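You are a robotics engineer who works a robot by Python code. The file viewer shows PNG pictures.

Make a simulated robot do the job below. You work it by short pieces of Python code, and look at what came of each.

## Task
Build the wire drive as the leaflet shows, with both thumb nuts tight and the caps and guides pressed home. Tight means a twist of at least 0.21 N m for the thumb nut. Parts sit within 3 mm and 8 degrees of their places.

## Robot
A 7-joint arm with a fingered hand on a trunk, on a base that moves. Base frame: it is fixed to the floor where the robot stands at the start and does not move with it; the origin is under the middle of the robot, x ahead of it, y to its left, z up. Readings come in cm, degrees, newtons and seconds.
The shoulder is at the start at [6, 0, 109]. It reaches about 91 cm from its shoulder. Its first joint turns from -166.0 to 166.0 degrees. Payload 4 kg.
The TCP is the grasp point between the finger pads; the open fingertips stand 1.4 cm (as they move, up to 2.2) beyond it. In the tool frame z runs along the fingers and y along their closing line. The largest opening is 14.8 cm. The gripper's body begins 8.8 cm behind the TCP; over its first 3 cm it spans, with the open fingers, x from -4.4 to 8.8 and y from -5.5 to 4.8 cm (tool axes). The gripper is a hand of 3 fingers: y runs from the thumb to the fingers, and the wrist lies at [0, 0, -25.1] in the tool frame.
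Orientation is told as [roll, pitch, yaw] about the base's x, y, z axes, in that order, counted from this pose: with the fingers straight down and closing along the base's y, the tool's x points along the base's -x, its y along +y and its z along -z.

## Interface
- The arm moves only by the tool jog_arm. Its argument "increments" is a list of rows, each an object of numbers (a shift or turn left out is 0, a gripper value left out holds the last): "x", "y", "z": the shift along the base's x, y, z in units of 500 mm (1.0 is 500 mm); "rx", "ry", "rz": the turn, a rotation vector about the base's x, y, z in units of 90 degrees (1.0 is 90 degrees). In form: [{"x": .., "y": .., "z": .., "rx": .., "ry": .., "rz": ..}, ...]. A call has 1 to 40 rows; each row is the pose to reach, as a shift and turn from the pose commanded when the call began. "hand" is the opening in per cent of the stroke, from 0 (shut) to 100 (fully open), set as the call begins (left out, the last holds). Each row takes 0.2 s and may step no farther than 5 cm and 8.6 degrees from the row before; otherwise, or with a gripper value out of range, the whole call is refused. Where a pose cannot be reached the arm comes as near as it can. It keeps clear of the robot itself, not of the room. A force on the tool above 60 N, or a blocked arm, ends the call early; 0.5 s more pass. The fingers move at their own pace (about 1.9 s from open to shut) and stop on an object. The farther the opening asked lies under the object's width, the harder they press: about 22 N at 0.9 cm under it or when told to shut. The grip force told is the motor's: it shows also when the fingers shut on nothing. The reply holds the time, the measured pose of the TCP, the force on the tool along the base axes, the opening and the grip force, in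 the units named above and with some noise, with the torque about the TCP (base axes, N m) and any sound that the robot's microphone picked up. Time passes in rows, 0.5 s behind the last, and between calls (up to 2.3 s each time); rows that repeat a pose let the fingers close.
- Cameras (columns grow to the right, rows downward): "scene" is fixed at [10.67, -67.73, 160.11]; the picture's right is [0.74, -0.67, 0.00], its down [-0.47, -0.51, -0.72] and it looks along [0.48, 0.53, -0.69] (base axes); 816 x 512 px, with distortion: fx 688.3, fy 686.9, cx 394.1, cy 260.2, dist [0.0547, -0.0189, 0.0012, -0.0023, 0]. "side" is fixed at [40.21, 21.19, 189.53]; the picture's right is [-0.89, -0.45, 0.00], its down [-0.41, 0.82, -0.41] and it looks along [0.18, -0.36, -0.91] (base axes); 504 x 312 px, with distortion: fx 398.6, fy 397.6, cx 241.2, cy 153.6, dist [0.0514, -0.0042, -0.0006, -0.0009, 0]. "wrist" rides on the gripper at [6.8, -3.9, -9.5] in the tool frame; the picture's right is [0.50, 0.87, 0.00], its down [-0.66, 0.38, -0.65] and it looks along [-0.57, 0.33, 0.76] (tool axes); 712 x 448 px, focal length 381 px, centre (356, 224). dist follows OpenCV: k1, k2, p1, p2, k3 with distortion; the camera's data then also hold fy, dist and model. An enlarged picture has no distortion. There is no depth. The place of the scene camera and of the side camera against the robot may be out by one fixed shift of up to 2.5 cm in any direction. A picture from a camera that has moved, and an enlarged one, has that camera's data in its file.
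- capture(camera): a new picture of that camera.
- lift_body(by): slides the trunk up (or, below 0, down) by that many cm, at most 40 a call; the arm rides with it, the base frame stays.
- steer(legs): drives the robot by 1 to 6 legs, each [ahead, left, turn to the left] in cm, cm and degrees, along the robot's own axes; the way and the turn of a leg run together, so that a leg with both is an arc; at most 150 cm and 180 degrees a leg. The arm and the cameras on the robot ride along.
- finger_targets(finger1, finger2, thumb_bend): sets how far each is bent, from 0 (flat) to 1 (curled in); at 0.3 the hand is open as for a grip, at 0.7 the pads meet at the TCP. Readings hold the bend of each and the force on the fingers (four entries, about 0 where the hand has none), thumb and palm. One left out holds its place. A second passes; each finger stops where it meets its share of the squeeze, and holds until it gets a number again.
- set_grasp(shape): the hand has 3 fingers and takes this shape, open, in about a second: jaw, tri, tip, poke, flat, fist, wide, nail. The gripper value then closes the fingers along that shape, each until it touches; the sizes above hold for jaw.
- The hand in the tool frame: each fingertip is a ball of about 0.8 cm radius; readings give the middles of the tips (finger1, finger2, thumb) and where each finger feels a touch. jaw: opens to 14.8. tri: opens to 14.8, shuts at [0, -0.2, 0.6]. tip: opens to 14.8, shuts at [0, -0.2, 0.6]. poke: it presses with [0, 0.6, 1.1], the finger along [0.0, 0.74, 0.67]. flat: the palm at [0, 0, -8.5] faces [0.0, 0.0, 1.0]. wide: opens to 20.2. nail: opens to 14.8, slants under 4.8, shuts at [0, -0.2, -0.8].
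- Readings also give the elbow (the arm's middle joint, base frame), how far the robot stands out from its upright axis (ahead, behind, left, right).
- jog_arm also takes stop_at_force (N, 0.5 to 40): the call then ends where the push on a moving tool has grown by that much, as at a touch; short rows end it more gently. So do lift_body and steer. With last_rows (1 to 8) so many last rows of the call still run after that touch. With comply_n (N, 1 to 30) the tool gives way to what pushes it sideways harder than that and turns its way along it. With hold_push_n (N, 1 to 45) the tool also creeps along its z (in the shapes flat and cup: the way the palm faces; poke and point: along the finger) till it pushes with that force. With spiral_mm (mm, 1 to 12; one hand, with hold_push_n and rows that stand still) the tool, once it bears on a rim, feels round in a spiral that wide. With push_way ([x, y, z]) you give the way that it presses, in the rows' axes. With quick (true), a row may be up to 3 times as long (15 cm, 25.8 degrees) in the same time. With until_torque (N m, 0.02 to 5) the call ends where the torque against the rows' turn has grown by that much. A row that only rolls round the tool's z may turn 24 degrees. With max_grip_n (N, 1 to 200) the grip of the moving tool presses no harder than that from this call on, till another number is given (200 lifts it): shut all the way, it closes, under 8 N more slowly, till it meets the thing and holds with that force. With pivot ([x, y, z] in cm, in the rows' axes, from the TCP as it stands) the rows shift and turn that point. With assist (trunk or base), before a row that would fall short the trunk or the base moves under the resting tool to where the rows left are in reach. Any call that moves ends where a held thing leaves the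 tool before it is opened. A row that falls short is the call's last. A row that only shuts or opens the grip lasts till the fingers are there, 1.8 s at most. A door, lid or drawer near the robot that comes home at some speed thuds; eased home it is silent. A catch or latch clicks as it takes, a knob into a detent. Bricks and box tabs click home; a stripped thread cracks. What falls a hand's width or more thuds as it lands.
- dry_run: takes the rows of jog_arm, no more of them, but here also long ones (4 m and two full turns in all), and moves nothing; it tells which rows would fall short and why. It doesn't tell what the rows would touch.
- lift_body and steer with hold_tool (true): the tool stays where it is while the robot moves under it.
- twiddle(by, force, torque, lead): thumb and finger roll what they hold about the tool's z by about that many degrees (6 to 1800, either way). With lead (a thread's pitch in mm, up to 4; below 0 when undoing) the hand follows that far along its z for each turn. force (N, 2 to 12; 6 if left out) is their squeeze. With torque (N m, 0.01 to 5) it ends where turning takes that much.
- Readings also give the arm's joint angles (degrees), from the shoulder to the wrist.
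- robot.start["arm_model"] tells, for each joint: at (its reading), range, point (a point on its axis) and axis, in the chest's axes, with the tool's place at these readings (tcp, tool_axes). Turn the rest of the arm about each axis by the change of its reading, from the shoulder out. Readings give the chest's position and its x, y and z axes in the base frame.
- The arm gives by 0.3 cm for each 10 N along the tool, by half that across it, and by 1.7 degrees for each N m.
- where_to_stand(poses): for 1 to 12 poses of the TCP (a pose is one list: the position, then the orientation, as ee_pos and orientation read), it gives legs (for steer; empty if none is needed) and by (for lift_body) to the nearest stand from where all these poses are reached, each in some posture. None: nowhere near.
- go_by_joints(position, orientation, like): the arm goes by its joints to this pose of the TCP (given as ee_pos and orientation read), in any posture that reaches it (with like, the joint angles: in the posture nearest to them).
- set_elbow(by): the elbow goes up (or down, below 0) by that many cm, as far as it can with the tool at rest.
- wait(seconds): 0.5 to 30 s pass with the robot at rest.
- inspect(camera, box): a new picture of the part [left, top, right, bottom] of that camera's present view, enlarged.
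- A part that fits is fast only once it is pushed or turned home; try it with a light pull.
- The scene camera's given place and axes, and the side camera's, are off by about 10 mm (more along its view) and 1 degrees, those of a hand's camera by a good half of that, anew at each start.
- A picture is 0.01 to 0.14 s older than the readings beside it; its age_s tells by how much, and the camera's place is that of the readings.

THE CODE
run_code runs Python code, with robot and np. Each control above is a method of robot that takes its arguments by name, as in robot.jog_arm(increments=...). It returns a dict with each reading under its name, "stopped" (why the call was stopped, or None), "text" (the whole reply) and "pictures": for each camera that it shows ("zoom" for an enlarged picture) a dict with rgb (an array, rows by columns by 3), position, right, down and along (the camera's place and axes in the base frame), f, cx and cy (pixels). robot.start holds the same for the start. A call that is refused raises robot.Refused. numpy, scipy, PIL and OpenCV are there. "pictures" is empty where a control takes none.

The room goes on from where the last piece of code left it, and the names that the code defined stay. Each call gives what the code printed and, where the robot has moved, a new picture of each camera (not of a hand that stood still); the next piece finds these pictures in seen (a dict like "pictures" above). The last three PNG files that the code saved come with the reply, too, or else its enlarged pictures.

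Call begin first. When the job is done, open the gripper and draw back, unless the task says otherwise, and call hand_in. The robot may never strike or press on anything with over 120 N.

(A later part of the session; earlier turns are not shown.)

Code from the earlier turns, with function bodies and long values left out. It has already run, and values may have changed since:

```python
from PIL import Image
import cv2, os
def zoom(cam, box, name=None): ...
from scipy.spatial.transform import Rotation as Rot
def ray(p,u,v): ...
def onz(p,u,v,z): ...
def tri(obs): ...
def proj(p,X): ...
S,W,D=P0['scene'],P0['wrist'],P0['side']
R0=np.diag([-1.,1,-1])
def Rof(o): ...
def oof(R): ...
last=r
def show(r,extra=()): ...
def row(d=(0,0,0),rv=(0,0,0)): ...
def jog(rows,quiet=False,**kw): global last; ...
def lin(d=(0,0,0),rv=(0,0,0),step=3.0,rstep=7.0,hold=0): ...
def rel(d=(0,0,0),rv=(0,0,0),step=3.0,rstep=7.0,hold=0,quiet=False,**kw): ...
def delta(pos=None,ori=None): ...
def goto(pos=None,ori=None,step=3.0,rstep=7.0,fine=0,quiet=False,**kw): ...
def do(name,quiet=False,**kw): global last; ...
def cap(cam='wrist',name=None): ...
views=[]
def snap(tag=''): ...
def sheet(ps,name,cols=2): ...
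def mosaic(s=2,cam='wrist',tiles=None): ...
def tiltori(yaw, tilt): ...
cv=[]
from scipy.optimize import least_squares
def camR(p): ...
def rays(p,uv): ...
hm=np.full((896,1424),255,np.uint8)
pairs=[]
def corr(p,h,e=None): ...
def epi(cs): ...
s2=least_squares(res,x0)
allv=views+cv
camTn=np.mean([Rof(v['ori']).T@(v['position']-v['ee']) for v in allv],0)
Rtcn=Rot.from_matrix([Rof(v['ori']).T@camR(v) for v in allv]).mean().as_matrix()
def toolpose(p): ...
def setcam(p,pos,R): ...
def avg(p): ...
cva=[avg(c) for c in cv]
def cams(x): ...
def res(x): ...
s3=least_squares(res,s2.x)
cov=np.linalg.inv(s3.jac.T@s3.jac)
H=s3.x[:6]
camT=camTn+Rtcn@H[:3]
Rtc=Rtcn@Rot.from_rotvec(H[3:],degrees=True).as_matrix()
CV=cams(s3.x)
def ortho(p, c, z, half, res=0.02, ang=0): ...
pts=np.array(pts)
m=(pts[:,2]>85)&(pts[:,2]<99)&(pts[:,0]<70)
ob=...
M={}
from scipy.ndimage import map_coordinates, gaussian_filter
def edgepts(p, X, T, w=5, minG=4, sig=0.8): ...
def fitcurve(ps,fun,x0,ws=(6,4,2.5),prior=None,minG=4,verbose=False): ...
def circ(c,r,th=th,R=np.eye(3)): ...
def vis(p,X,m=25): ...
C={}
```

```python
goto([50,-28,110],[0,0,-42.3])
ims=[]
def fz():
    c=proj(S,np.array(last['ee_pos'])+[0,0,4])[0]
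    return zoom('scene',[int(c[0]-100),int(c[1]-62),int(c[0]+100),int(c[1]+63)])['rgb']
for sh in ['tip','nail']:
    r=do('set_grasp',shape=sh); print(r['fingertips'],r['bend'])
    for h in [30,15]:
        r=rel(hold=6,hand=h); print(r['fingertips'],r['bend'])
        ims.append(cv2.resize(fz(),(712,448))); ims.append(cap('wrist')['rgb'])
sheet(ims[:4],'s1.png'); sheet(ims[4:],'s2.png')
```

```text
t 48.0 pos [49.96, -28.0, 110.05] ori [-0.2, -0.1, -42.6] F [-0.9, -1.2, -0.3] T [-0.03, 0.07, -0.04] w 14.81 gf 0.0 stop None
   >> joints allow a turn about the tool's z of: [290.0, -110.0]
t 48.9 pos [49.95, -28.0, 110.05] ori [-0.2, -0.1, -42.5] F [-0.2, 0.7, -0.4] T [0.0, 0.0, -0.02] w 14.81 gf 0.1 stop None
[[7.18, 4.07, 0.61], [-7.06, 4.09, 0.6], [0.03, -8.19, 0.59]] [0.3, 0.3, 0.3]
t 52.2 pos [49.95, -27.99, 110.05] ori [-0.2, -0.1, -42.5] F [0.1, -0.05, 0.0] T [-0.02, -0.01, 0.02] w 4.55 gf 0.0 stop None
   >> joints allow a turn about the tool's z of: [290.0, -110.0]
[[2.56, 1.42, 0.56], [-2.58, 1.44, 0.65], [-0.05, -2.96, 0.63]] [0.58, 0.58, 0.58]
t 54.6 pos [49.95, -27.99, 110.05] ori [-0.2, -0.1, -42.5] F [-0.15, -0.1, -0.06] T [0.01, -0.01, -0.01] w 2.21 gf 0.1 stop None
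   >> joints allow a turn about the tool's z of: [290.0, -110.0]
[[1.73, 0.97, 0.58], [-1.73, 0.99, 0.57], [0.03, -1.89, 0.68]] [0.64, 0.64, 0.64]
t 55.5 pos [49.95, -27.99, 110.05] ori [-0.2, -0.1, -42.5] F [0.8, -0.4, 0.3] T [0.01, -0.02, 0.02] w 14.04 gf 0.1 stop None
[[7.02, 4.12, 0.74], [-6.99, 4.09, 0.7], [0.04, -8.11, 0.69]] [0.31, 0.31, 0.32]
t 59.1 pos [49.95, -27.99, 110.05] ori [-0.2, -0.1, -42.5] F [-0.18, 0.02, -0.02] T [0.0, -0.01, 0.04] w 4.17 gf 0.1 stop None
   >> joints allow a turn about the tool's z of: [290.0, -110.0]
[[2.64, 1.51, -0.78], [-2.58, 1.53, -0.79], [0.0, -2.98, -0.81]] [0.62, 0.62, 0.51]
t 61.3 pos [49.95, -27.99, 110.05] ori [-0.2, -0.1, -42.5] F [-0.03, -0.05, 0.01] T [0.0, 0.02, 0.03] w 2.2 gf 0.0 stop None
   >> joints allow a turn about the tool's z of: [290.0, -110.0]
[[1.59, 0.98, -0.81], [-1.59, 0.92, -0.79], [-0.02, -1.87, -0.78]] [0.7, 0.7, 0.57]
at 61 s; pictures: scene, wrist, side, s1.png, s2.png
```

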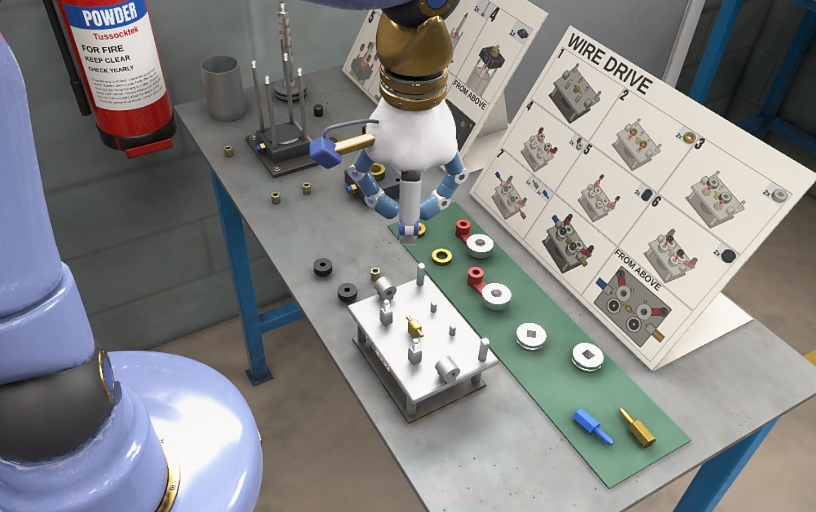

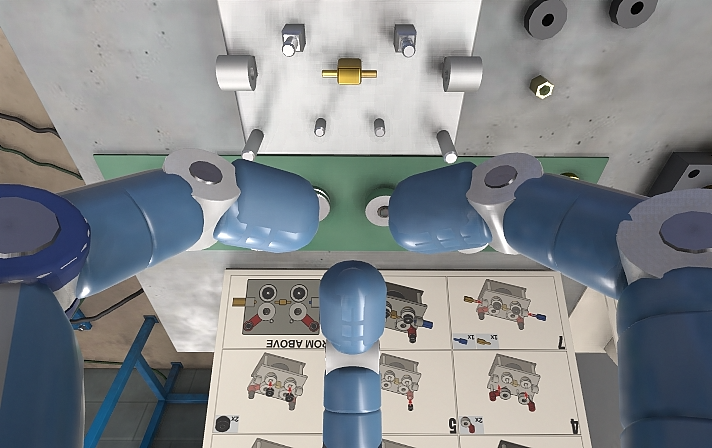

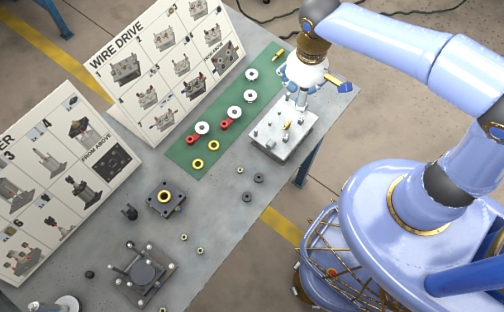

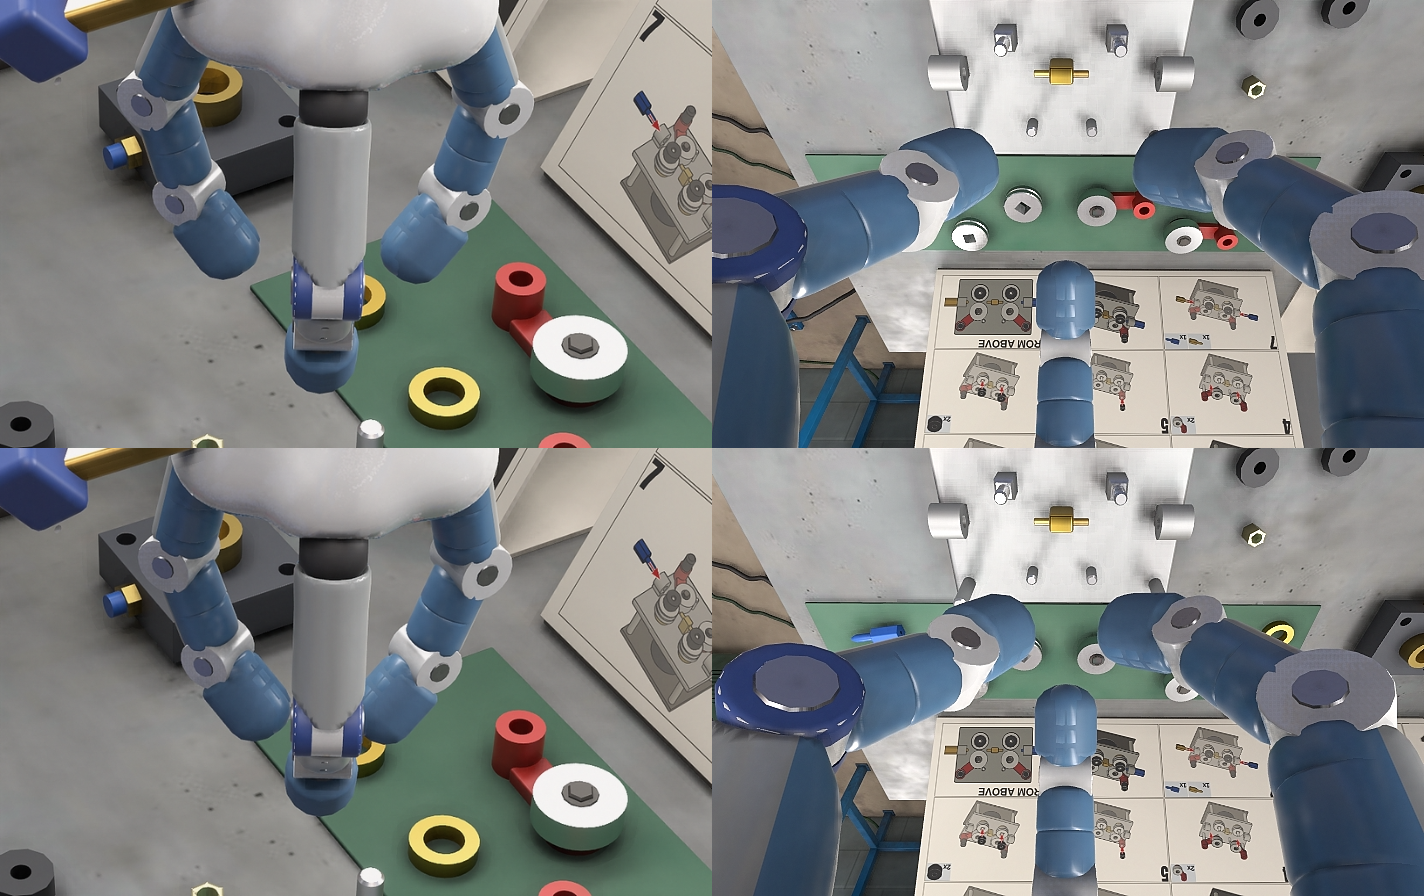

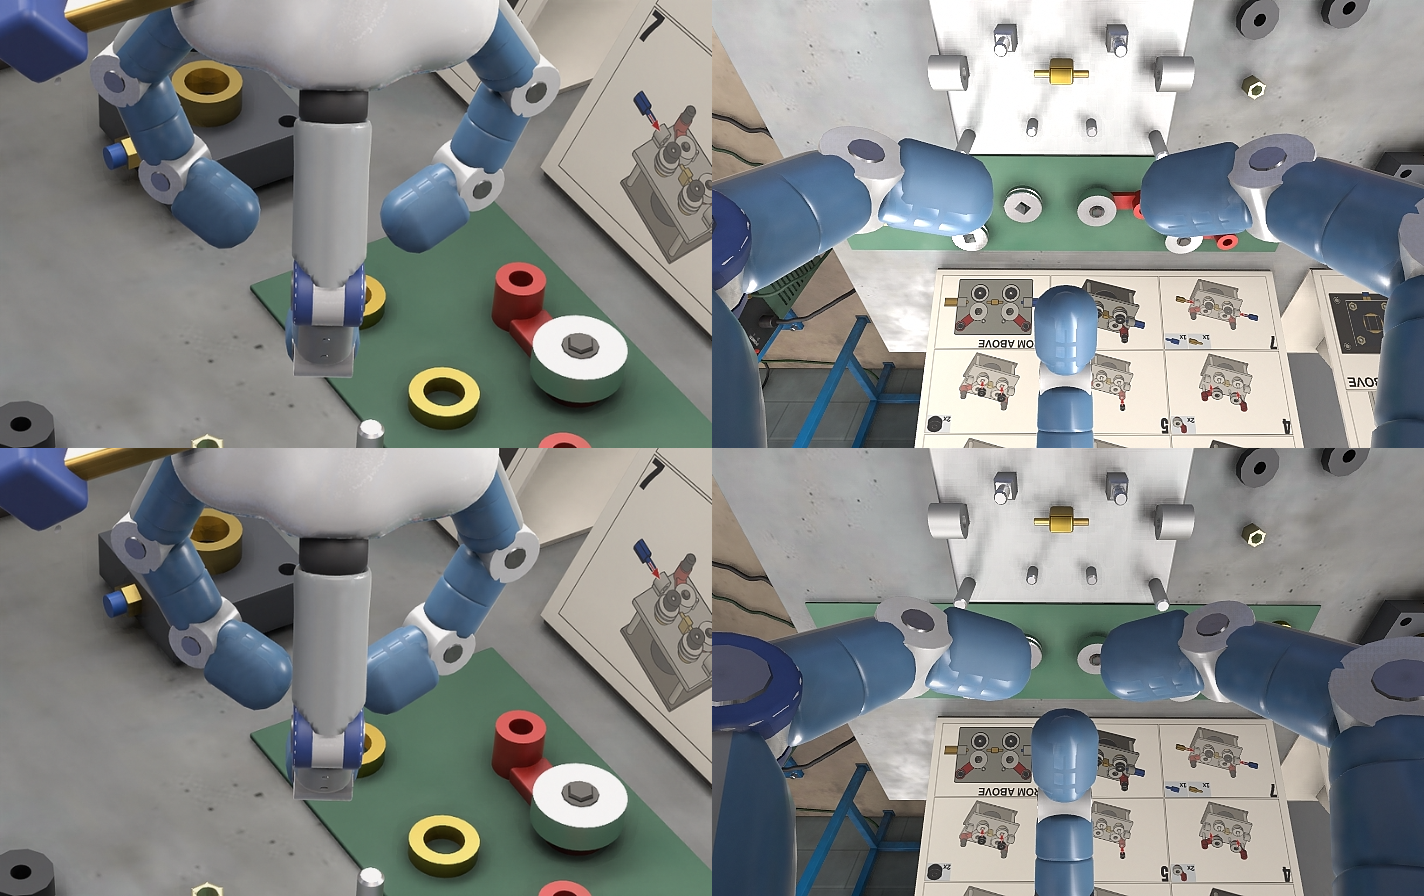

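```python
def calp(p):
    # picture with calibrated camera pose from averaged readings
    p=dict(p)
    if 'ee' not in p: p['ee']=np.array(last['ee_pos']); p['ori']=np.array(last['orientation'])
    t,R=toolpose(p); q=setcam(p,t+R@camT,R@Rtc); q['t']=t; q['R']=R; return q
def camnow():
    t=np.array(last['ee_pos']); R=Rof(last['orientation'])
    return setcam(dict(f=381.25,cx=356.,cy=224.),t+R@camT,R@Rtc)
def zat(X,s=5,name=None):
    u,v=proj(camnow(),X)[0]; w,h=712/s,448/s
    l=int(np.clip(u-w/2,0,712-w)); t=int(np.clip(v-h/2,0,448-h))
    q=calp(zoom('wrist',[l,t,int(l+w),int(t+h)]))
    if name: Image.fromarray(q['rgb']).save(name)
    return q
_show=show
def show(r,extra=()):
    print('t',r['time'],'pos',r['ee_pos'],'ori',r['orientation'],'F',r.get('mean force',r['ft_force']),'T',r['wrist_torque'],'w',r['grip_width'],'gf',r['grip_force'],'ff',r['finger forces'],'stop',r['stopped'],*[(k,r[k]) for k in extra])
    known=['time','ee_pos','orientation','ft_force','mean force','wrist_torque','grip_width','grip_force','shape','bend','finger forces','fingertips','joint angles','elbow','trunk travel','robot x','stands out','chest','joints allow']
    for l in r['text'].split('\n'):
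        if not any(l.startswith(k) for k in known): print('   >>',l)
O=(C['shL'][:3]+C['shR'][:3])/2; O[2]=0
U_=C['shL'][:3]-C['shR'][:3]+C['poL'][:3]-C['poR'][:3]; U_[2]=0; U_/=np.linalg.norm(U_); V_=np.array([U_[1],-U_[0],0]); Z_=np.array([0,0,1.])
PA=np.degrees(np.arctan2(V_[1],V_[0])); print(O,U_,PA)
def Wp(v,u,z): return O+v*V_+u*U_+z*Z_
def Pl(X): d=np.array(X[:3])-O; return np.array([d@V_,d@U_,d[2]])
for k in ['shL','shR','poL','poR','stL','stR']: print(k,Pl(C[k]))
rel(hold=6,hand=60,quiet=True)
goto(Wp(-2,0,100),[0,0,PA-30])
Z1=[zat(Wp(0,3.5,93.3),4),zat(Wp(0,-3.5,93.3),4),zat(Wp(7.3,7.2,93),4),zat(Wp(2,7.3,92.5),4)]
sheet(Z1,'s1.png')
```

```text
[ 49.417 -28.231   0.   ] [0.213 0.977 0.   ] -12.2820426023076
shL [ 0.003  3.527 94.813]
shR [-0.003 -3.527 94.827]
poL [ 7.3    7.255 94.519]
poR [ 7.306 -7.25  94.53 ]
stL [ 6.27   2.213 92.68 ]
stR [ 6.267 -2.217 92.687]
t 65.2 pos [47.47, -27.82, 99.97] ori [0.3, 0.0, -42.4] F [-0.8, 0.1, 0.8] T [0.01, 0.01, -0.02] w 8.9 gf 0.0 ff [0.1, 0.1, 0.0, 0.0, 0.0, 0.1] stop None
at 65 s; pictures: scene, wrist, side, s1.png
```

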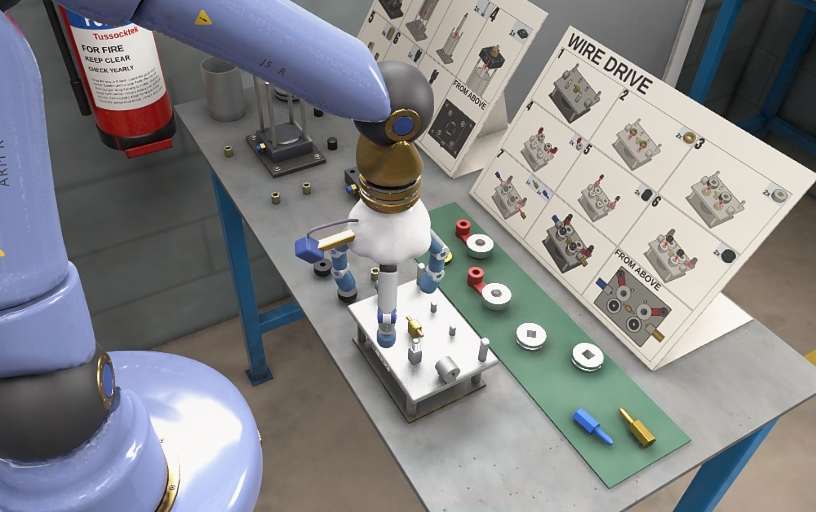

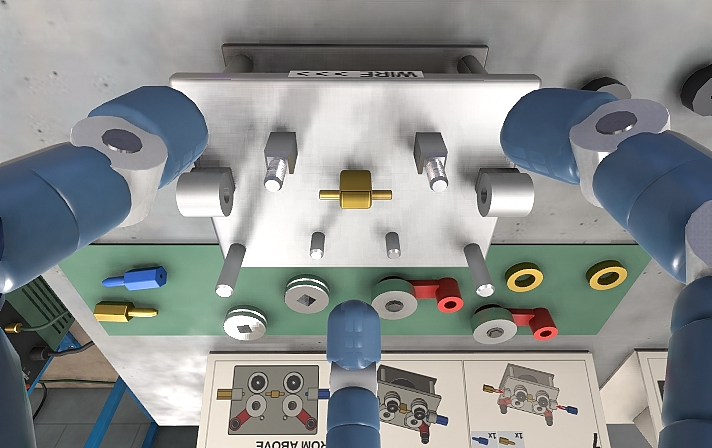

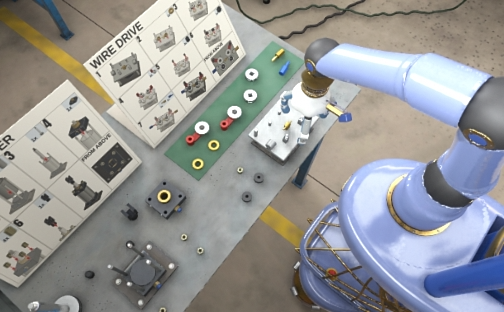

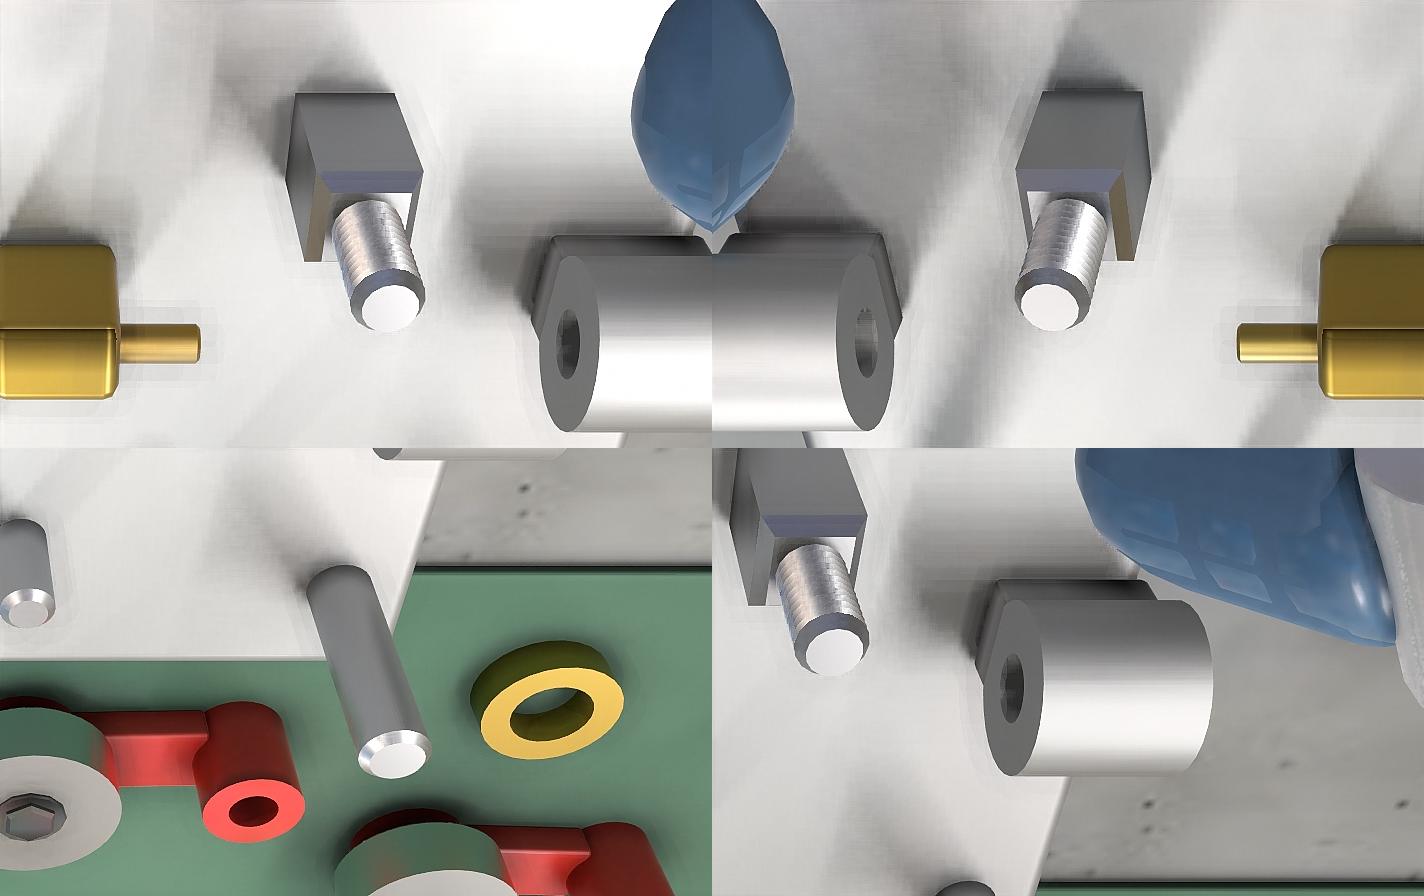

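```python
def draw(p,curves,col=(255,0,0),img=None):
    img=p['rgb'].copy() if img is None else img
    for X in curves:
        for u,v in proj(p,X):
            if 0<=u<img.shape[1] and 0<=v<img.shape[0]: img[int(v),int(u)]=col
    return img
def seg(a,b,n=14,m=0.1):
    a=np.array(a,float); b=np.array(b,float); s=np.linspace(m,1-m,n)[:,None]; return a+(b-a)*s,np.tile((b-a)/np.linalg.norm(b-a),(n,1))
def cat(l): return np.vstack([a for a,b in l]),np.vstack([b for a,b in l])
def near_th(p,c,half=80,n=30):
    d=p['position']-np.array(c); a=np.arctan2(d[1],d[0]); return a+np.radians(np.linspace(-half,half,n))
def pin(p,c,r1,r2,ch):
    c=np.array(c); return cat([circ(c,r1,near_th(p,c,130,40)),circ(c-[0,0,ch],r2,near_th(p,c,90,30))])
for k,x0 in dict(shL=(.28,.4,.12),shR=(.28,.4,.12),poL=(.35,.5,.15),poR=(.35,.5,.15),stL=(.25,.4,.15),stR=(.25,.4,.15)).items():
    ps=[p for p in CV if vis(p,M[k])]
    x,e,n=fitcurve(ps,lambda x,p:pin(p,x[:3],*x[3:]),np.r_[C[k][:3],x0],ws=(2,1.5,1.5)); print(k,Pl(x),x[3:],e,n); C[k+'p']=x
RB=np.stack([V_,Z_,np.cross(V_,Z_)],1)
for nm,sg,u0 in [('Lin',1,6.47),('Lout',1,8.55),('Rin',-1,-6.47),('Rout',-1,-8.55)]:
    c=Wp(2.03,u0,92.57); nrm=U_*sg*(1 if 'out' in nm else -1)
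    ps=[p for p in CV if vis(p,c) and (p['position']-c)@nrm/np.linalg.norm(p['position']-c)>0.12]
    x,e,n=fitcurve(ps,lambda x,p:cat([circ(x[:3],x[3],R=RB),circ(x[:3],x[4],R=RB)]),np.r_[c,1.1,.43],ws=(5,3,2)); print(nm,Pl(x),x[3:],e,n,len(ps)); C[nm]=x
def sq(p,c,a,z,ang=PA,allsides=False):
    out=[]
    for k in range(4):
        n=np.array([np.cos(np.radians(ang+90*k)),np.sin(np.radians(ang+90*k)),0]); t=np.array([-n[1],n[0],0]); m=np.array([c[0],c[1],z])+a*n
        d=p['position']-m
        if allsides or d@n/np.linalg.norm(d)>0.1: out.append(seg(m-a*t,m+a*t))
    return out
for k in ['shL','shR']:
    ps=[p for p in CV if vis(p,M[k]) and sq(p,M[k],.6,91)]
    f=lambda x,p:cat(sq(p,M[k],.6,91) and [(X+[x[0]-M[k][0],x[1]-M[k][1],0],T) for X,T in sq(p,M[k],.6,x[2],x[4])+sq(p,M[k],.6,x[3],x[4])])
    try:
        x,e,n=fitcurve(ps,f,np.r_[C[k][:2],91.05,92.95,PA],ws=(4,3,2)); print(k,Pl(x),x[3:],e,n)
    except Exception as ex: print(ex)
for k,r0 in dict(ring1=.9,ring2=.9,hub1=.53,hub2=.53).items():
    ps=[p for p in CV if vis(p,M[k])]
    x,e,n=fitcurve(ps,lambda x,p:circ(x[:3],x[3]),np.r_[C[k][:3],r0],ws=(4,3,2)); print(k,x,e,n)
for k in ['rol1','rol2']:
    ps=[p for p in CV if vis(p,M[k])]; best=[]
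    for a in range(0,90,10):
        x,e,n=fitcurve(ps,lambda x,p:cat(sq(p,x[:2],x[3],x[2],x[4],True)),np.r_[C[k][:3],.63,a],ws=(4,3,2)); best.append((-n,e,x))
    best.sort(key=lambda b:b[:2]); print(k,best[0]); C[k+'s']=best[0][2]
```

```text
shL [ 0.     3.527 94.811] [0.297 0.398 0.159] 0.25 533
shR [-0.004 -3.528 94.825] [0.297 0.396 0.165] 0.24 675
poL [ 7.301  7.255 94.519] [0.385 0.508 0.112] 0.23 572
poR [ 7.306 -7.25  94.53 ] [0.383 0.498 0.13 ] 0.24 577
stL [ 6.269  2.214 92.69 ] [0.279 0.412 0.102] 0.23 528
stR [ 6.266 -2.218 92.691] [0.279 0.411 0.097] 0.23 656
Lin [ 2.049  6.44  92.632] [1.103 0.432] 0.24 826 7
Lout [ 2.058  8.464 92.568] [1.105 0.434] 0.2 256 2
Rin [ 2.069 -6.46  92.593] [1.102 0.435] 0.24 996 8
Rout [ 2.048 -8.457 92.608] [1.108 0.433] 0.2 262 2
operands could not be broadcast together with shapes (28,2) (42,2) 
shR [ 0.002 -3.526 91.085] [ 92.959 -12.19 ] 0.25 275
ring1 [69.611 -9.945 85.971  0.879] 0.01 360
ring2 [ 68.346 -17.05   85.965   0.881] 0.0 576
hub1 [ 74.842 -15.143  87.379   0.524] 0.0 432
hub2 [ 68.484 -23.791  87.37    0.529] 0.01 576
rol1 (-504, 0.02, array([ 66.174, -36.248,  86.557,   0.638,  37.737]))
rol2 (-554, 0.14, array([ 69.103, -43.36 ,  86.559,   0.646,  -5.485]))
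at 65 s; pictures: none, as the robot has not moved
```

```python
ZP=91.08; ZM=85.17
rel([0,0,2],quiet=True)
rel(hold=4,hand=28,quiet=True)
goto([68.345,-17.05,101],[0,0,-98],quiet=True)
goto([68.345,-17.05,89.5],[0,0,-98],step=2,fine=1,stop_at_force=5)
print(last['joint angles'],last['fingertips'])
p=zat(C['ring2'][:3],3)
x,e,n=fitcurve([p],lambda x,p:cat([circ(x,1.505),circ(x,0.88)]),C['ring2'][:3],ws=(12,6,3)); print(x,e,n,p['t'])
Image.fromarray(draw(p,[circ(x,1.505)[0],circ(x,.88)[0]])).save('s1.png')
```

```text
t 76.7 pos [68.5, -17.04, 89.41] ori [0.1, -0.1, -98.3] F [0.36, 0.31, -0.36] T [-0.02, -0.01, -0.01] w 4.09 gf 0.0 ff [0.1, 0.0, 0.1, 0.0, 0.0, 0.0] stop None
[-50.9, 60.4, -58.2, 78.7, 52.1, 69.4, -16.0] [[2.51, 1.4, -0.82], [-2.57, 1.5, -0.8], [0.02, -2.89, -0.79]]
[ 68.268 -17.073  86.141] 0.47 144 [ 68.503 -17.037  89.485]
at 77 s; pictures: scene, wrist, side, s1.png
```

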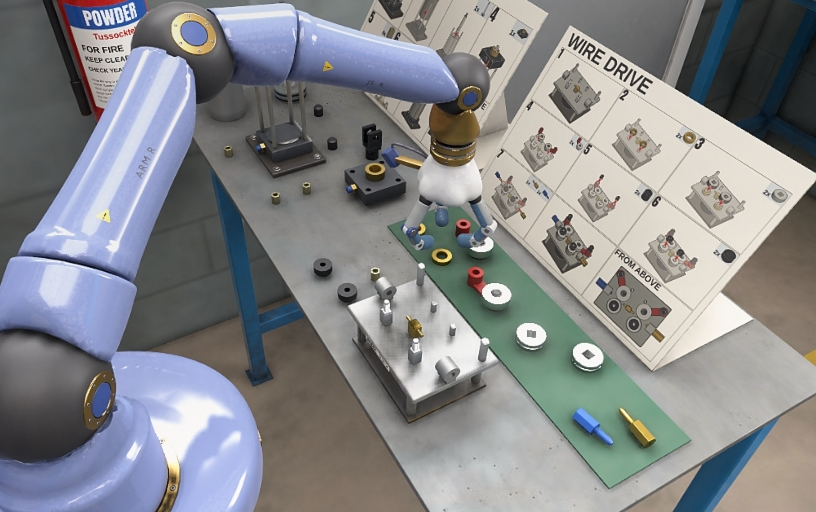

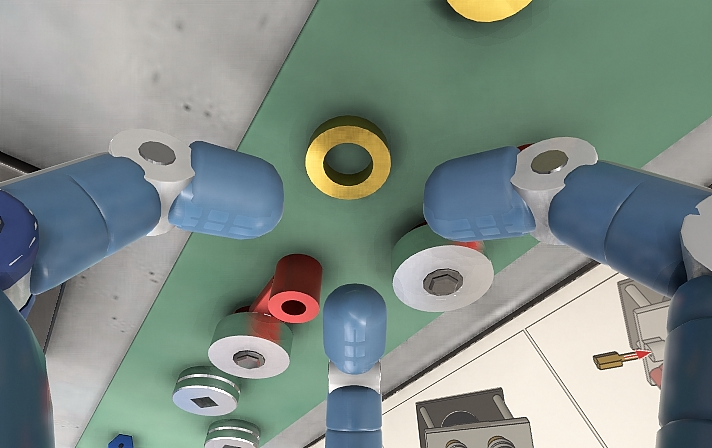

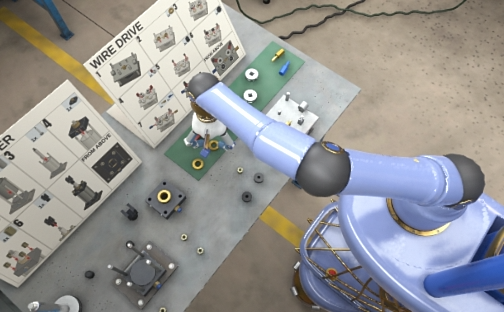

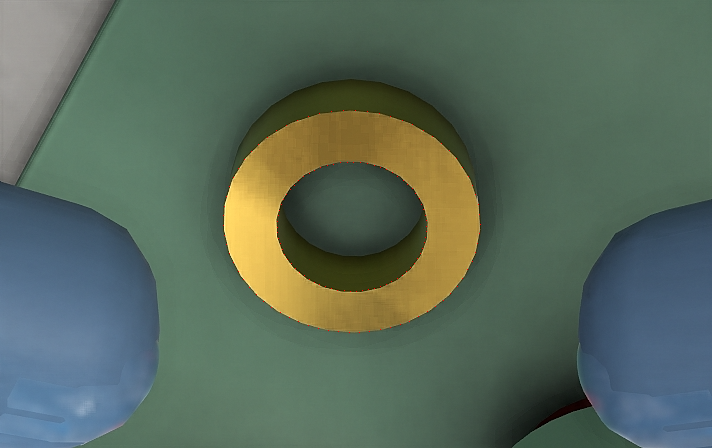

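```python
TP=[toolpose(c) for c in cv]
cen=np.array([55.,-28,110])
def simfit(scale=None):
    def rs(x):
        s=scale if scale else x[12]; Rs=Rot.from_rotvec(x[3:6],degrees=True).as_matrix(); out=[]
        cT=camT+x[6:9]; Rc=Rtc@Rot.from_rotvec(x[9:12],degrees=True).as_matrix()
        for c,(t,R) in zip(CV,TP):
            pos=cen+s*Rs@(c['position']-cen)+x[:3]
            out+=list((pos-(t+R@cT))/0.045)+list(Rot.from_matrix(Rs@camR(c)@(R@Rc).T).as_rotvec(degrees=True)/0.045)
        return np.array(out)
    s=least_squares(rs,np.r_[np.zeros(12),1.0] if scale is None else np.zeros(12))
    return s.x,2*s.cost,np.sqrt(np.diag(np.linalg.inv(s.jac.T@s.jac)))
print(simfit()); xs,cst,sd=simfit(1/1.0072); print(xs,cst,sd)
```

```text
(array([-0.005, -0.004, -0.06 ,  0.002,  0.001,  0.015, -0.048,  0.025,  0.08 ,  0.001,  0.009, -0.012,  0.997]), np.float64(49.18321567894795), array([0.017, 0.017, 0.1  , 0.015, 0.015, 0.065, 0.079, 0.051, 0.127, 0.015, 0.04 , 0.054, 0.006]))
[-0.01  -0.008 -0.105  0.002  0.     0.017 -0.096  0.055  0.146  0.001  0.01  -0.014] 49.57249380830698 [0.015 0.015 0.069 0.015 0.015 0.065 0.018 0.02  0.069 0.015 0.04  0.054]
at 77 s; pictures: none, as the robot has not moved
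```

```python
Rs=Rot.from_rotvec(xs[3:6],degrees=True).as_matrix(); sc=1/1.0072
def simT(X): return cen+sc*Rs@(np.array(X[:3])-cen)+xs[:3]
CV=[setcam(c,simT(c['position']),Rs@camR(c)) for c in CV]
camT=camT+xs[6:9]; Rtc=Rtc@Rot.from_rotvec(xs[9:12],degrees=True).as_matrix()
for k in C: C[k]=np.r_[simT(C[k]),C[k][3:]]
for k in M: M[k]=simT(M[k])
O=(C['shL'][:3]+C['shR'][:3])/2; O[2]=0
U_=C['shL'][:3]-C['shR'][:3]+C['poL'][:3]-C['poR'][:3]; U_[2]=0; U_/=np.linalg.norm(U_); V_=np.array([U_[1],-U_[0],0]); PA=np.degrees(np.arctan2(V_[1],V_[0]))
print(O,PA,camT)
for k in ['shL','shR','poL','poR','stL','stR','Lin','Lout','Rin','Rout']: print(k,Pl(C[k]))
for k in ['ring1','ring2','hub1','hub2','wh1','wh2','rol1s','rol2s','nutA','nutB']: print(k,C[k])
ZP=simT([50,-28,91.085])[2]; ZM=C['ring2'][2]-0.8; print(ZP,ZM)
p=zat(C['ring2'][:3],3)
x,e,n=fitcurve([p],lambda x,p:cat([circ(x,1.5),circ(x,0.875)]),C['ring2'][:3],ws=(12,6,3)); print(x,e,n,p['t'])
d=x-p['t']; rel([d[0],d[1],ZM+0.8-p['t'][2]],step=1,hold=1,stop_at_force=3)
r=rel([0,0,-1.2],step=0.1,stop_at_force=3)
```

```text
[ 49.447 -28.239   0.   ] -12.265104067775903 [ 6.112 -3.561 -8.141]
shL [ 0.003  3.502 94.817]
shR [-0.003 -3.502 94.831]
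poL [ 7.248  7.204 94.526]
poR [ 7.254 -7.198 94.536]
stL [ 6.225  2.197 92.699]
stR [ 6.222 -2.201 92.706]
Lin [ 2.034  6.394 92.652]
Lout [ 2.043  8.403 92.589]
Rin [ 2.055 -6.413 92.613]
Rout [ 2.033 -8.397 92.628]
ring1 [ 69.489 -10.08   86.039   1.509]
ring2 [ 68.236 -17.132  86.033   1.51 ]
hub1 [ 74.685 -15.236  87.434   1.105]
hub2 [ 68.374 -23.824  87.427   1.106]
wh1 [ 73.427 -19.927  87.43    2.014]
wh2 [ 67.465 -28.596  87.426   2.015]
rol1s [ 66.086 -36.193  86.619   0.638  37.737]
rol2s [ 68.996 -43.254  86.621   0.646  -5.485]
nutA [53.167 -7.56  86.577  0.427]
nutB [ 52.648 -13.838  86.54    0.43 ]
91.11563757414388 85.23280382108143
[ 68.303 -17.156  86.029] 0.5 144 [ 68.503 -17.037  89.485]
t 78.7 pos [68.16, -17.15, 86.06] ori [0.1, -0.1, -98.3] F [-0.8, -1.3, 0.6] T [0.0, 0.0, 0.0] w 4.09 gf 0.0 ff [0.0, 0.0, 0.0, 0.0, 0.1, 0.1] stop None
t 81.4 pos [68.55, -17.1, 85.33] ori [0.1, -0.1, -98.3] F [-0.2, -0.2, 2.4] T [0.02, 0.01, 0.05] w 4.09 gf 0.0 ff [0.8, 1.1, 0.1, 0.0, 0.9, 0.1] stop stopped in row 11: the force on the tool changed by as much as was asked; the commanded pose now lies on the row's line, as far along as the tool got
   >> touch: [[2.16, 1.11, 0.01], [-2.07, 1.2, 0.03], [-0.07, -2.81, 0.02]]
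   >> stopped in row 11: the force on the tool changed by as much as was asked; the commanded pose now lies on the row's line, as far along as the tool got
at 81 s; pictures: scene, wrist, side, 158_zoom.png
```

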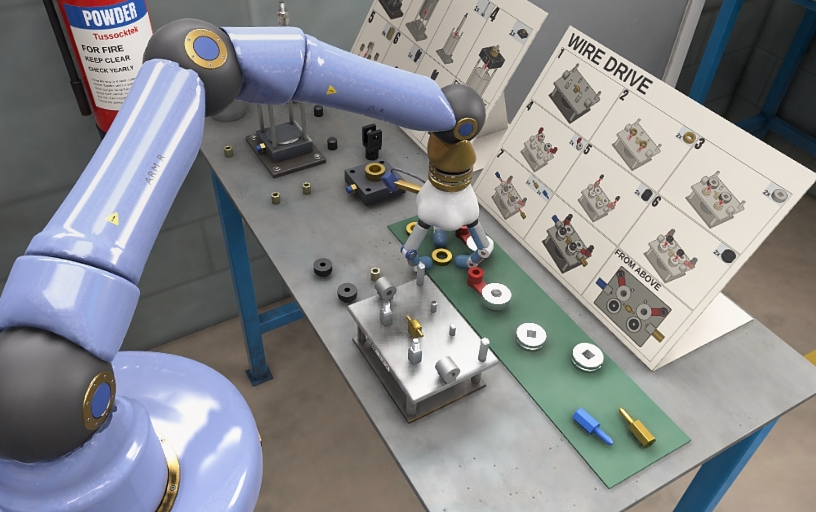

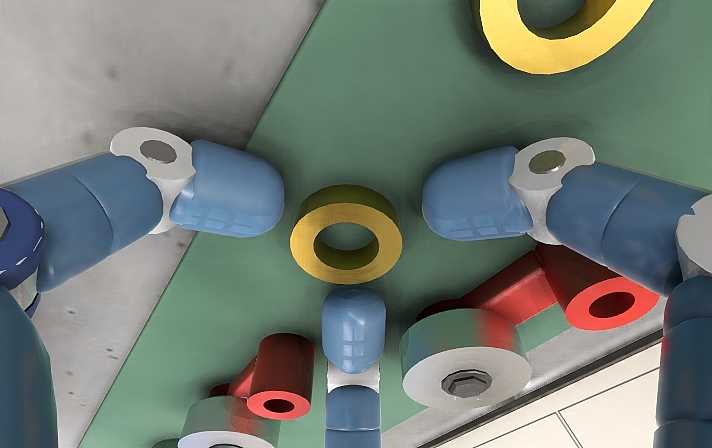

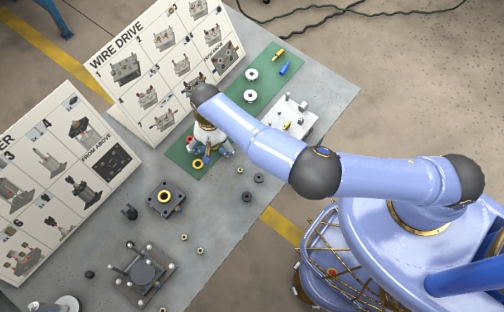

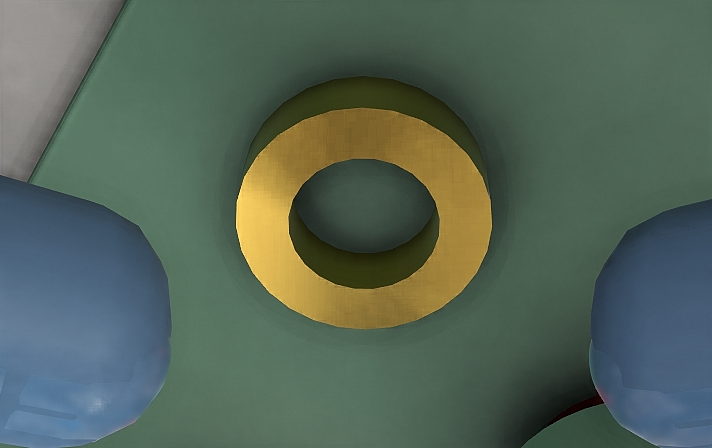

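```python
r=rel(hold=8,hand=0,max_grip_n=5,hold_push_n=3); print(r['fingertips'])
r=rel([0,0,2.4],step=0.8,hold=1); print(r['fingertips'])
def intool(p):
    # the same picture, with the camera given in a tool-fixed frame that is upright like the base frame at yaw 0 and has its origin at the TCP
    return setcam(p,R0@camT,R0@Rtc)
def fitheld(p,radii,x0,ws=(14,7,3),tilt=True):
    q=intool(p)
    def f(x,p): 
        R=Rot.from_rotvec([x[3],x[4],0],degrees=True).as_matrix(); return cat([circ(x[:3]+R@np.array([0,0,dz]),r,R=R) for r,dz in radii])
    x,e,n=fitcurve([q],f,np.r_[x0,0,0][:5],ws=ws,prior=[1,1,1,5,5] if tilt else [1,1,1,.01,.01])
    return x,e,n,draw(q,[f(x,q)[0]])
p=zat(np.array(last['ee_pos'])+[0,0,0.5],3)
x,e,n,im=fitheld(p,[(1.5,0),(.875,0)],[0,0,0.75]); print(x,e,n); Image.fromarray(im).save('s1.png')
```

```text
t 83.3 pos [68.45, -17.1, 85.21] ori [0.1, -0.1, -98.3] F [-0.11, -0.11, 2.53] T [-0.02, 0.05, -0.01] w 2.61 gf 5.4 ff [4.9, 5.2, 0.0, 0.0, 4.6, 0.0] stop None
   >> touch: [[1.28, 0.81, -0.71], [-1.37, 0.71, -0.68], [-0.01, -1.72, -0.54]]
[[1.7, 1.11, -0.84], [-1.86, 1.03, -0.8], [0.02, -2.22, -0.88]]
t 84.4 pos [68.38, -16.96, 87.65] ori [0.1, -0.1, -98.3] F [-0.3, 0.9, 0.4] T [-0.01, -0.02, 0.0] w 2.57 gf 5.1 ff [3.9, 3.7, 0.1, 0.0, 3.6, 0.1] stop None
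   >> touch: [[1.18, 0.68, -0.79], [-1.29, 0.64, -0.77], [0.12, -1.64, -0.76]]
[[1.77, 1.06, -0.86], [-1.86, 1.03, -0.8], [0.02, -2.22, -0.88]]
[-0.018 -0.142  0.841 -0.199  0.109] 0.58 123
at 84 s; pictures: scene, wrist, side, s1.png
```

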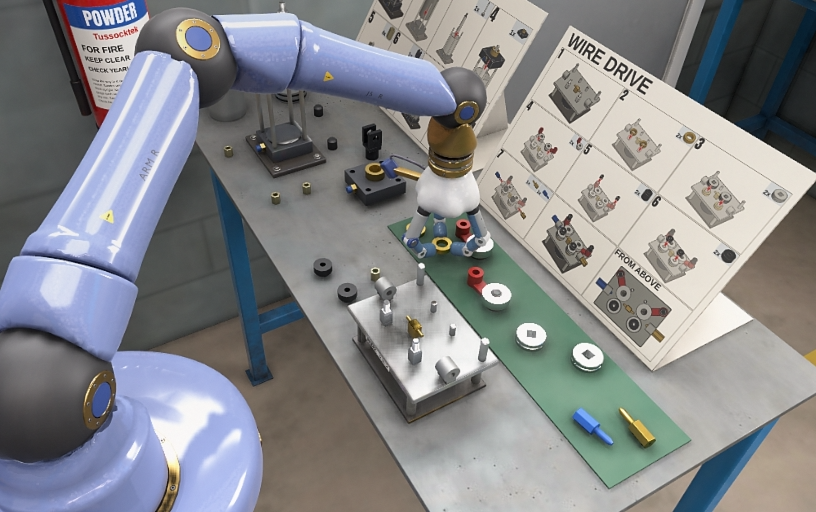

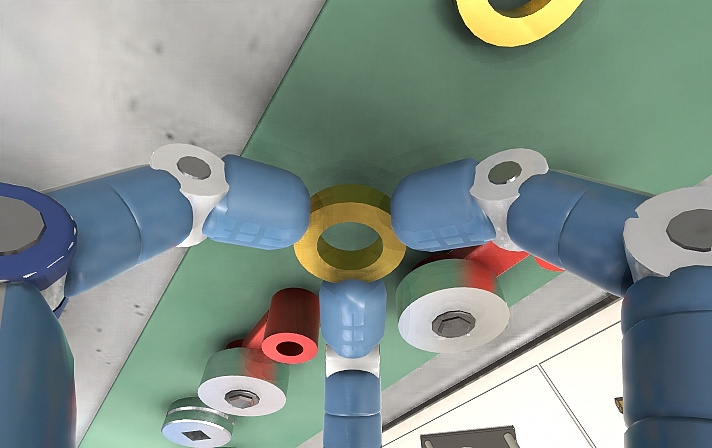

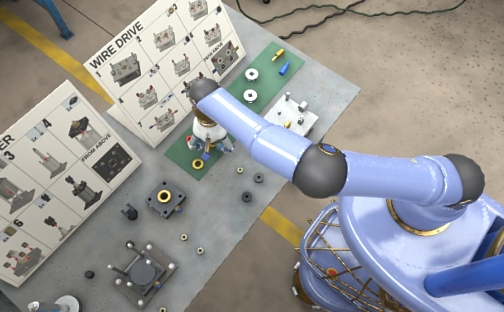

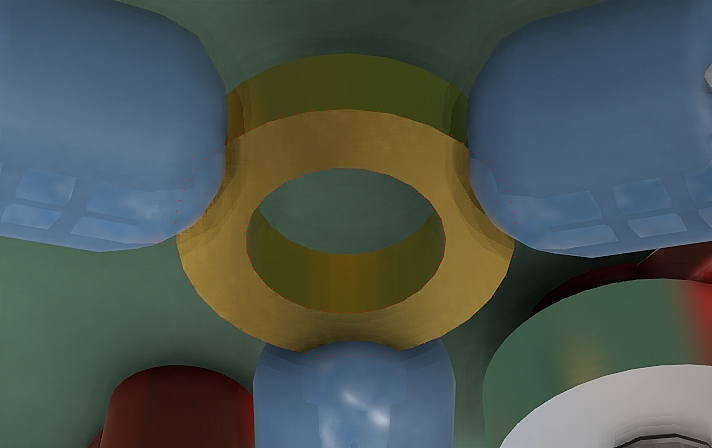

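```python
held=x.copy()
ZS=94.82; ZPO=94.53; ZST=92.70; ZSQ=simT([50,-28,92.959])[2]; print(ZSQ)
PIN=dict(shL=(Wp(0,3.5,ZS),.29,.4,.12),shR=(Wp(0,-3.5,ZS),.29,.4,.12),poL=(Wp(7.25,7.2,ZPO),.38,.5,.12),poR=(Wp(7.25,-7.2,ZPO),.38,.5,.12),stL=(Wp(6.223,2.2,ZST),.28,.4,.12),stR=(Wp(6.223,-2.2,ZST),.28,.4,.12))
def curve_of(k,p):
    if k in PIN:
        c,r1,r2,ch=PIN[k]; return pin(p,c,r1,r2,ch)
    if k in('sqL','sqR'):
        c=PIN['sh'+k[2]][0]; return cat(sq(p,c,.6,ZSQ,PA))
    if k in('Lin','Rin','Lout','Rout'):
        c=Wp(2.04,(1 if k[0]=='L' else -1)*(6.4 if 'in' in k else 8.4),92.615); return cat([circ(c,1.1,R=RB),circ(c,.43,R=RB)])
def locate(groups,s=4,ws=(16,8,4,2.5),name=None,rot=False):
    # returns d: where the plate appears, minus where the map has it
    ps=[]
    for g in groups:
        c=np.mean([curve_of(k,camnow())[0].mean(0) for k in g],0); p=zat(c,s); p['cur']=cat([curve_of(k,p) for k in g]); ps.append(p)
    x,e,n=fitcurve(ps,lambda x,p:(p['cur'][0]+x,p['cur'][1]),np.zeros(3),ws=ws,prior=[.1,.1,.1])
    if name: sheet([draw(p,[p['cur'][0]+x]) for p in ps],name)
    t=ps[0]['t']-x
    print('plate offset',x,'res',e,n,'of',sum(len(p['cur'][0]) for p in ps),'true tcp',t)
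    return t,ps[0]['R']
def heldpos(t,R,h): return t+R@R0@np.array(h[:3])
rel([0,0,11],step=2,quiet=True)
tg=PIN['shR'][0]
goto([tg[0],tg[1],98.5],[0,0,PA-30],step=2,rstep=5,quiet=True)
goto([tg[0],tg[1],96],[0,0,PA-30],step=1,stop_at_force=3)
t,R=locate([['shR','sqR'],['shL','sqL'],['Rin'],['stL']],name='s1.png')
p=zat(np.array(last['ee_pos'])+[0,0,0.5],3)
held,e,n,im=fitheld(p,[(1.5,0),(.875,0)],held[:3]); print(held,e,n)
print(heldpos(t,R,held)-tg)
```

```text
92.97624122682961
t 90.6 pos [48.77, -31.9, 96.16] ori [-0.2, 0.1, -42.5] F [0.4, 0.3, -0.7] T [0.01, 0.0, -0.02] w 2.58 gf 4.8 ff [4.0, 3.8, 0.0, 0.0, 4.2, 0.1] stop None
   >> touch: [[1.21, 0.65, -0.94], [-1.27, 0.59, -0.83], [0.1, -1.57, -0.83]]
plate offset [-0.009 -0.001  0.033] res 0.24 92 of 396 true tcp [ 48.759 -31.872  96.049]
[ 0.014 -0.164  0.849  0.748  1.545] 0.68 125
[-0.043 -0.343  2.078]
at 91 s; pictures: scene, wrist, side, s1.png
```

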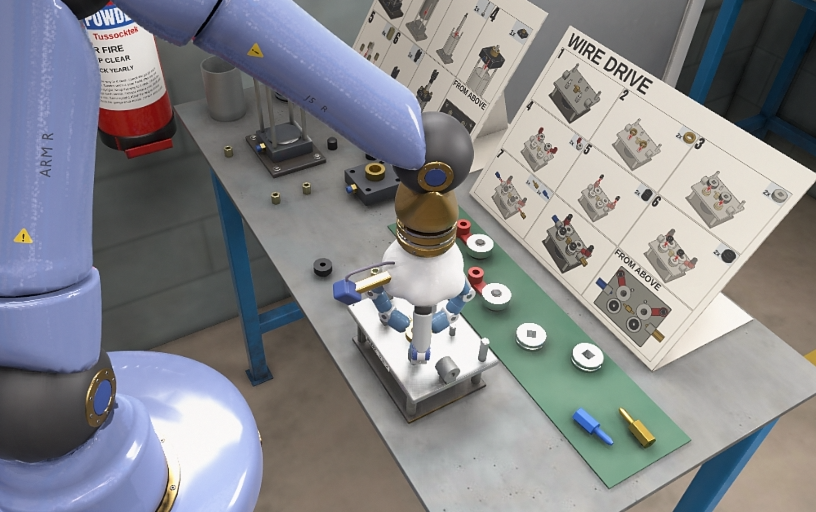

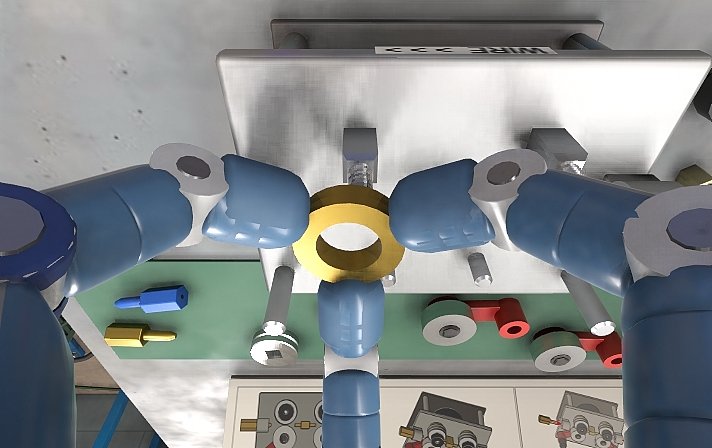

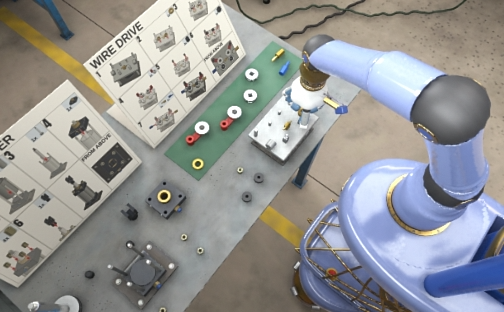

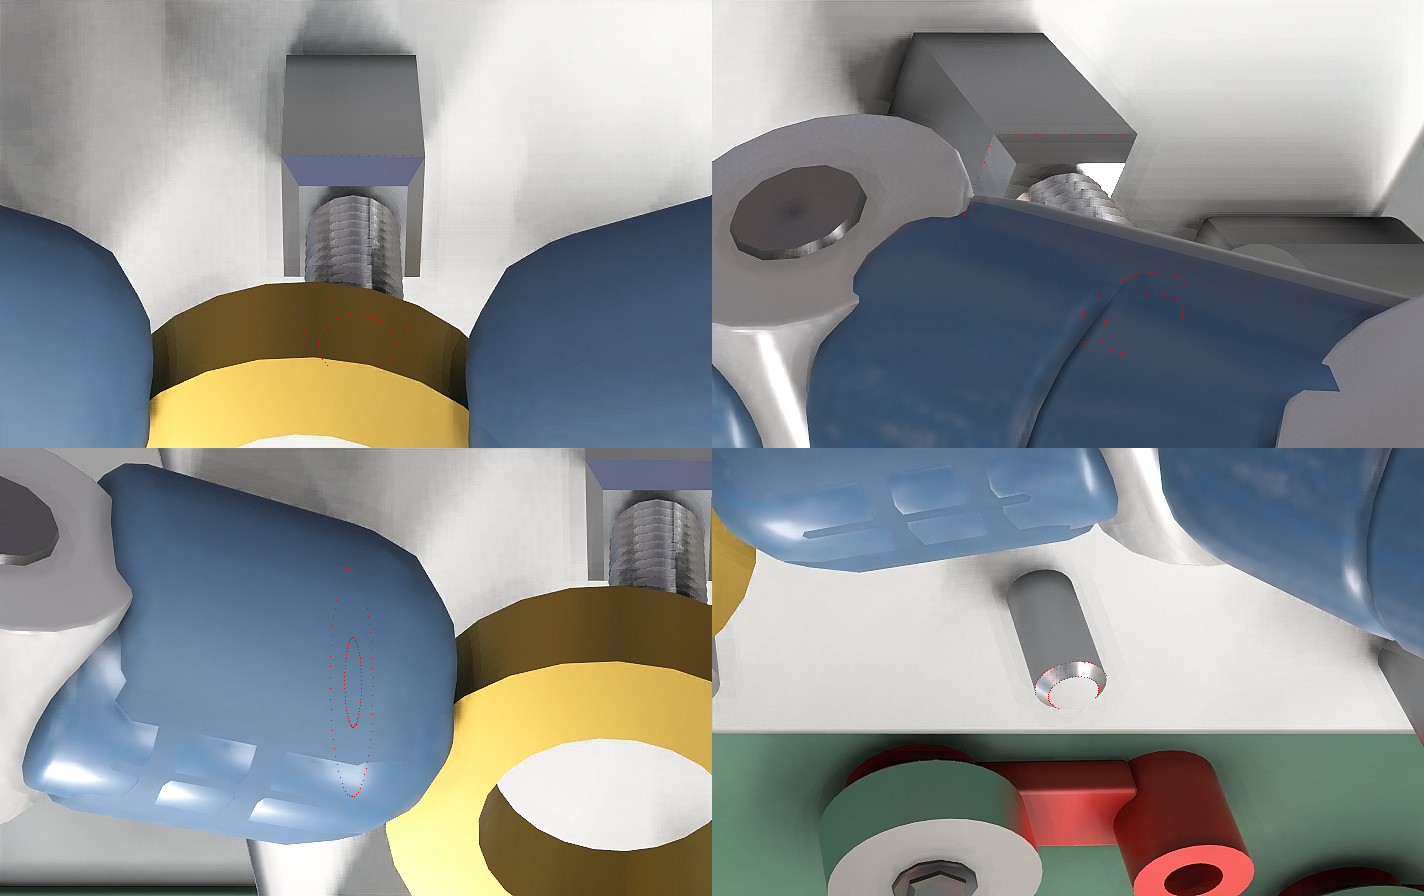

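```python
def curve_of(k,p):
    if k in PIN:
        c,r1,r2,ch=PIN[k]; return pin(p,c,r1,r2,ch)
    if k in('sqL','sqR'):
        c=PIN['sh'+k[2]][0].copy(); l=sq(p,c,.6,ZSQ,PA)+sq(p,c,.6,ZP,PA)
        cs=[np.r_[c[:2],0]+.6*a*V_+.6*b*U_ for a in(-1,1) for b in(-1,1)]
        cs.sort(key=lambda q:np.linalg.norm(q[:2]-p['position'][:2]))
        l+=[seg(q+Z_*ZP,q+Z_*ZSQ) for q in cs[:2]]
        return cat(l)
    if k in('Lin','Rin','Lout','Rout'):
        c=Wp(2.04,(1 if k[0]=='L' else -1)*(6.4 if 'in' in k else 8.4),92.615); return cat([circ(c,1.1,R=RB),circ(c,.43,R=RB)])
d=tg-heldpos(t,R,held)
rel([d[0],d[1],-0.6],step=0.3,hold=2)
t,R=locate([['sqR'],['sqL'],['poL'],['stL']],name='s1.png')
d=tg-heldpos(t,R,held); print(d)
```

```text
t 91.7 pos [48.77, -31.55, 95.42] ori [-0.2, 0.0, -42.5] F [-0.12, 0.19, -0.71] T [0.03, 0.06, 0.02] w 2.59 gf 5.3 ff [3.9, 4.0, 0.0, 0.1, 4.5, 0.0] stop None
   >> touch: [[1.12, 0.58, -0.87], [-1.4, 0.58, -0.87], [0.1, -1.58, -0.83]]
plate offset [ 0.034  0.007 -0.019] res 0.49 228 of 280 true tcp [ 48.753 -31.53   95.503]
[ 0.049  0.    -1.532]
at 92 s; pictures: scene, wrist, side, s1.png
```

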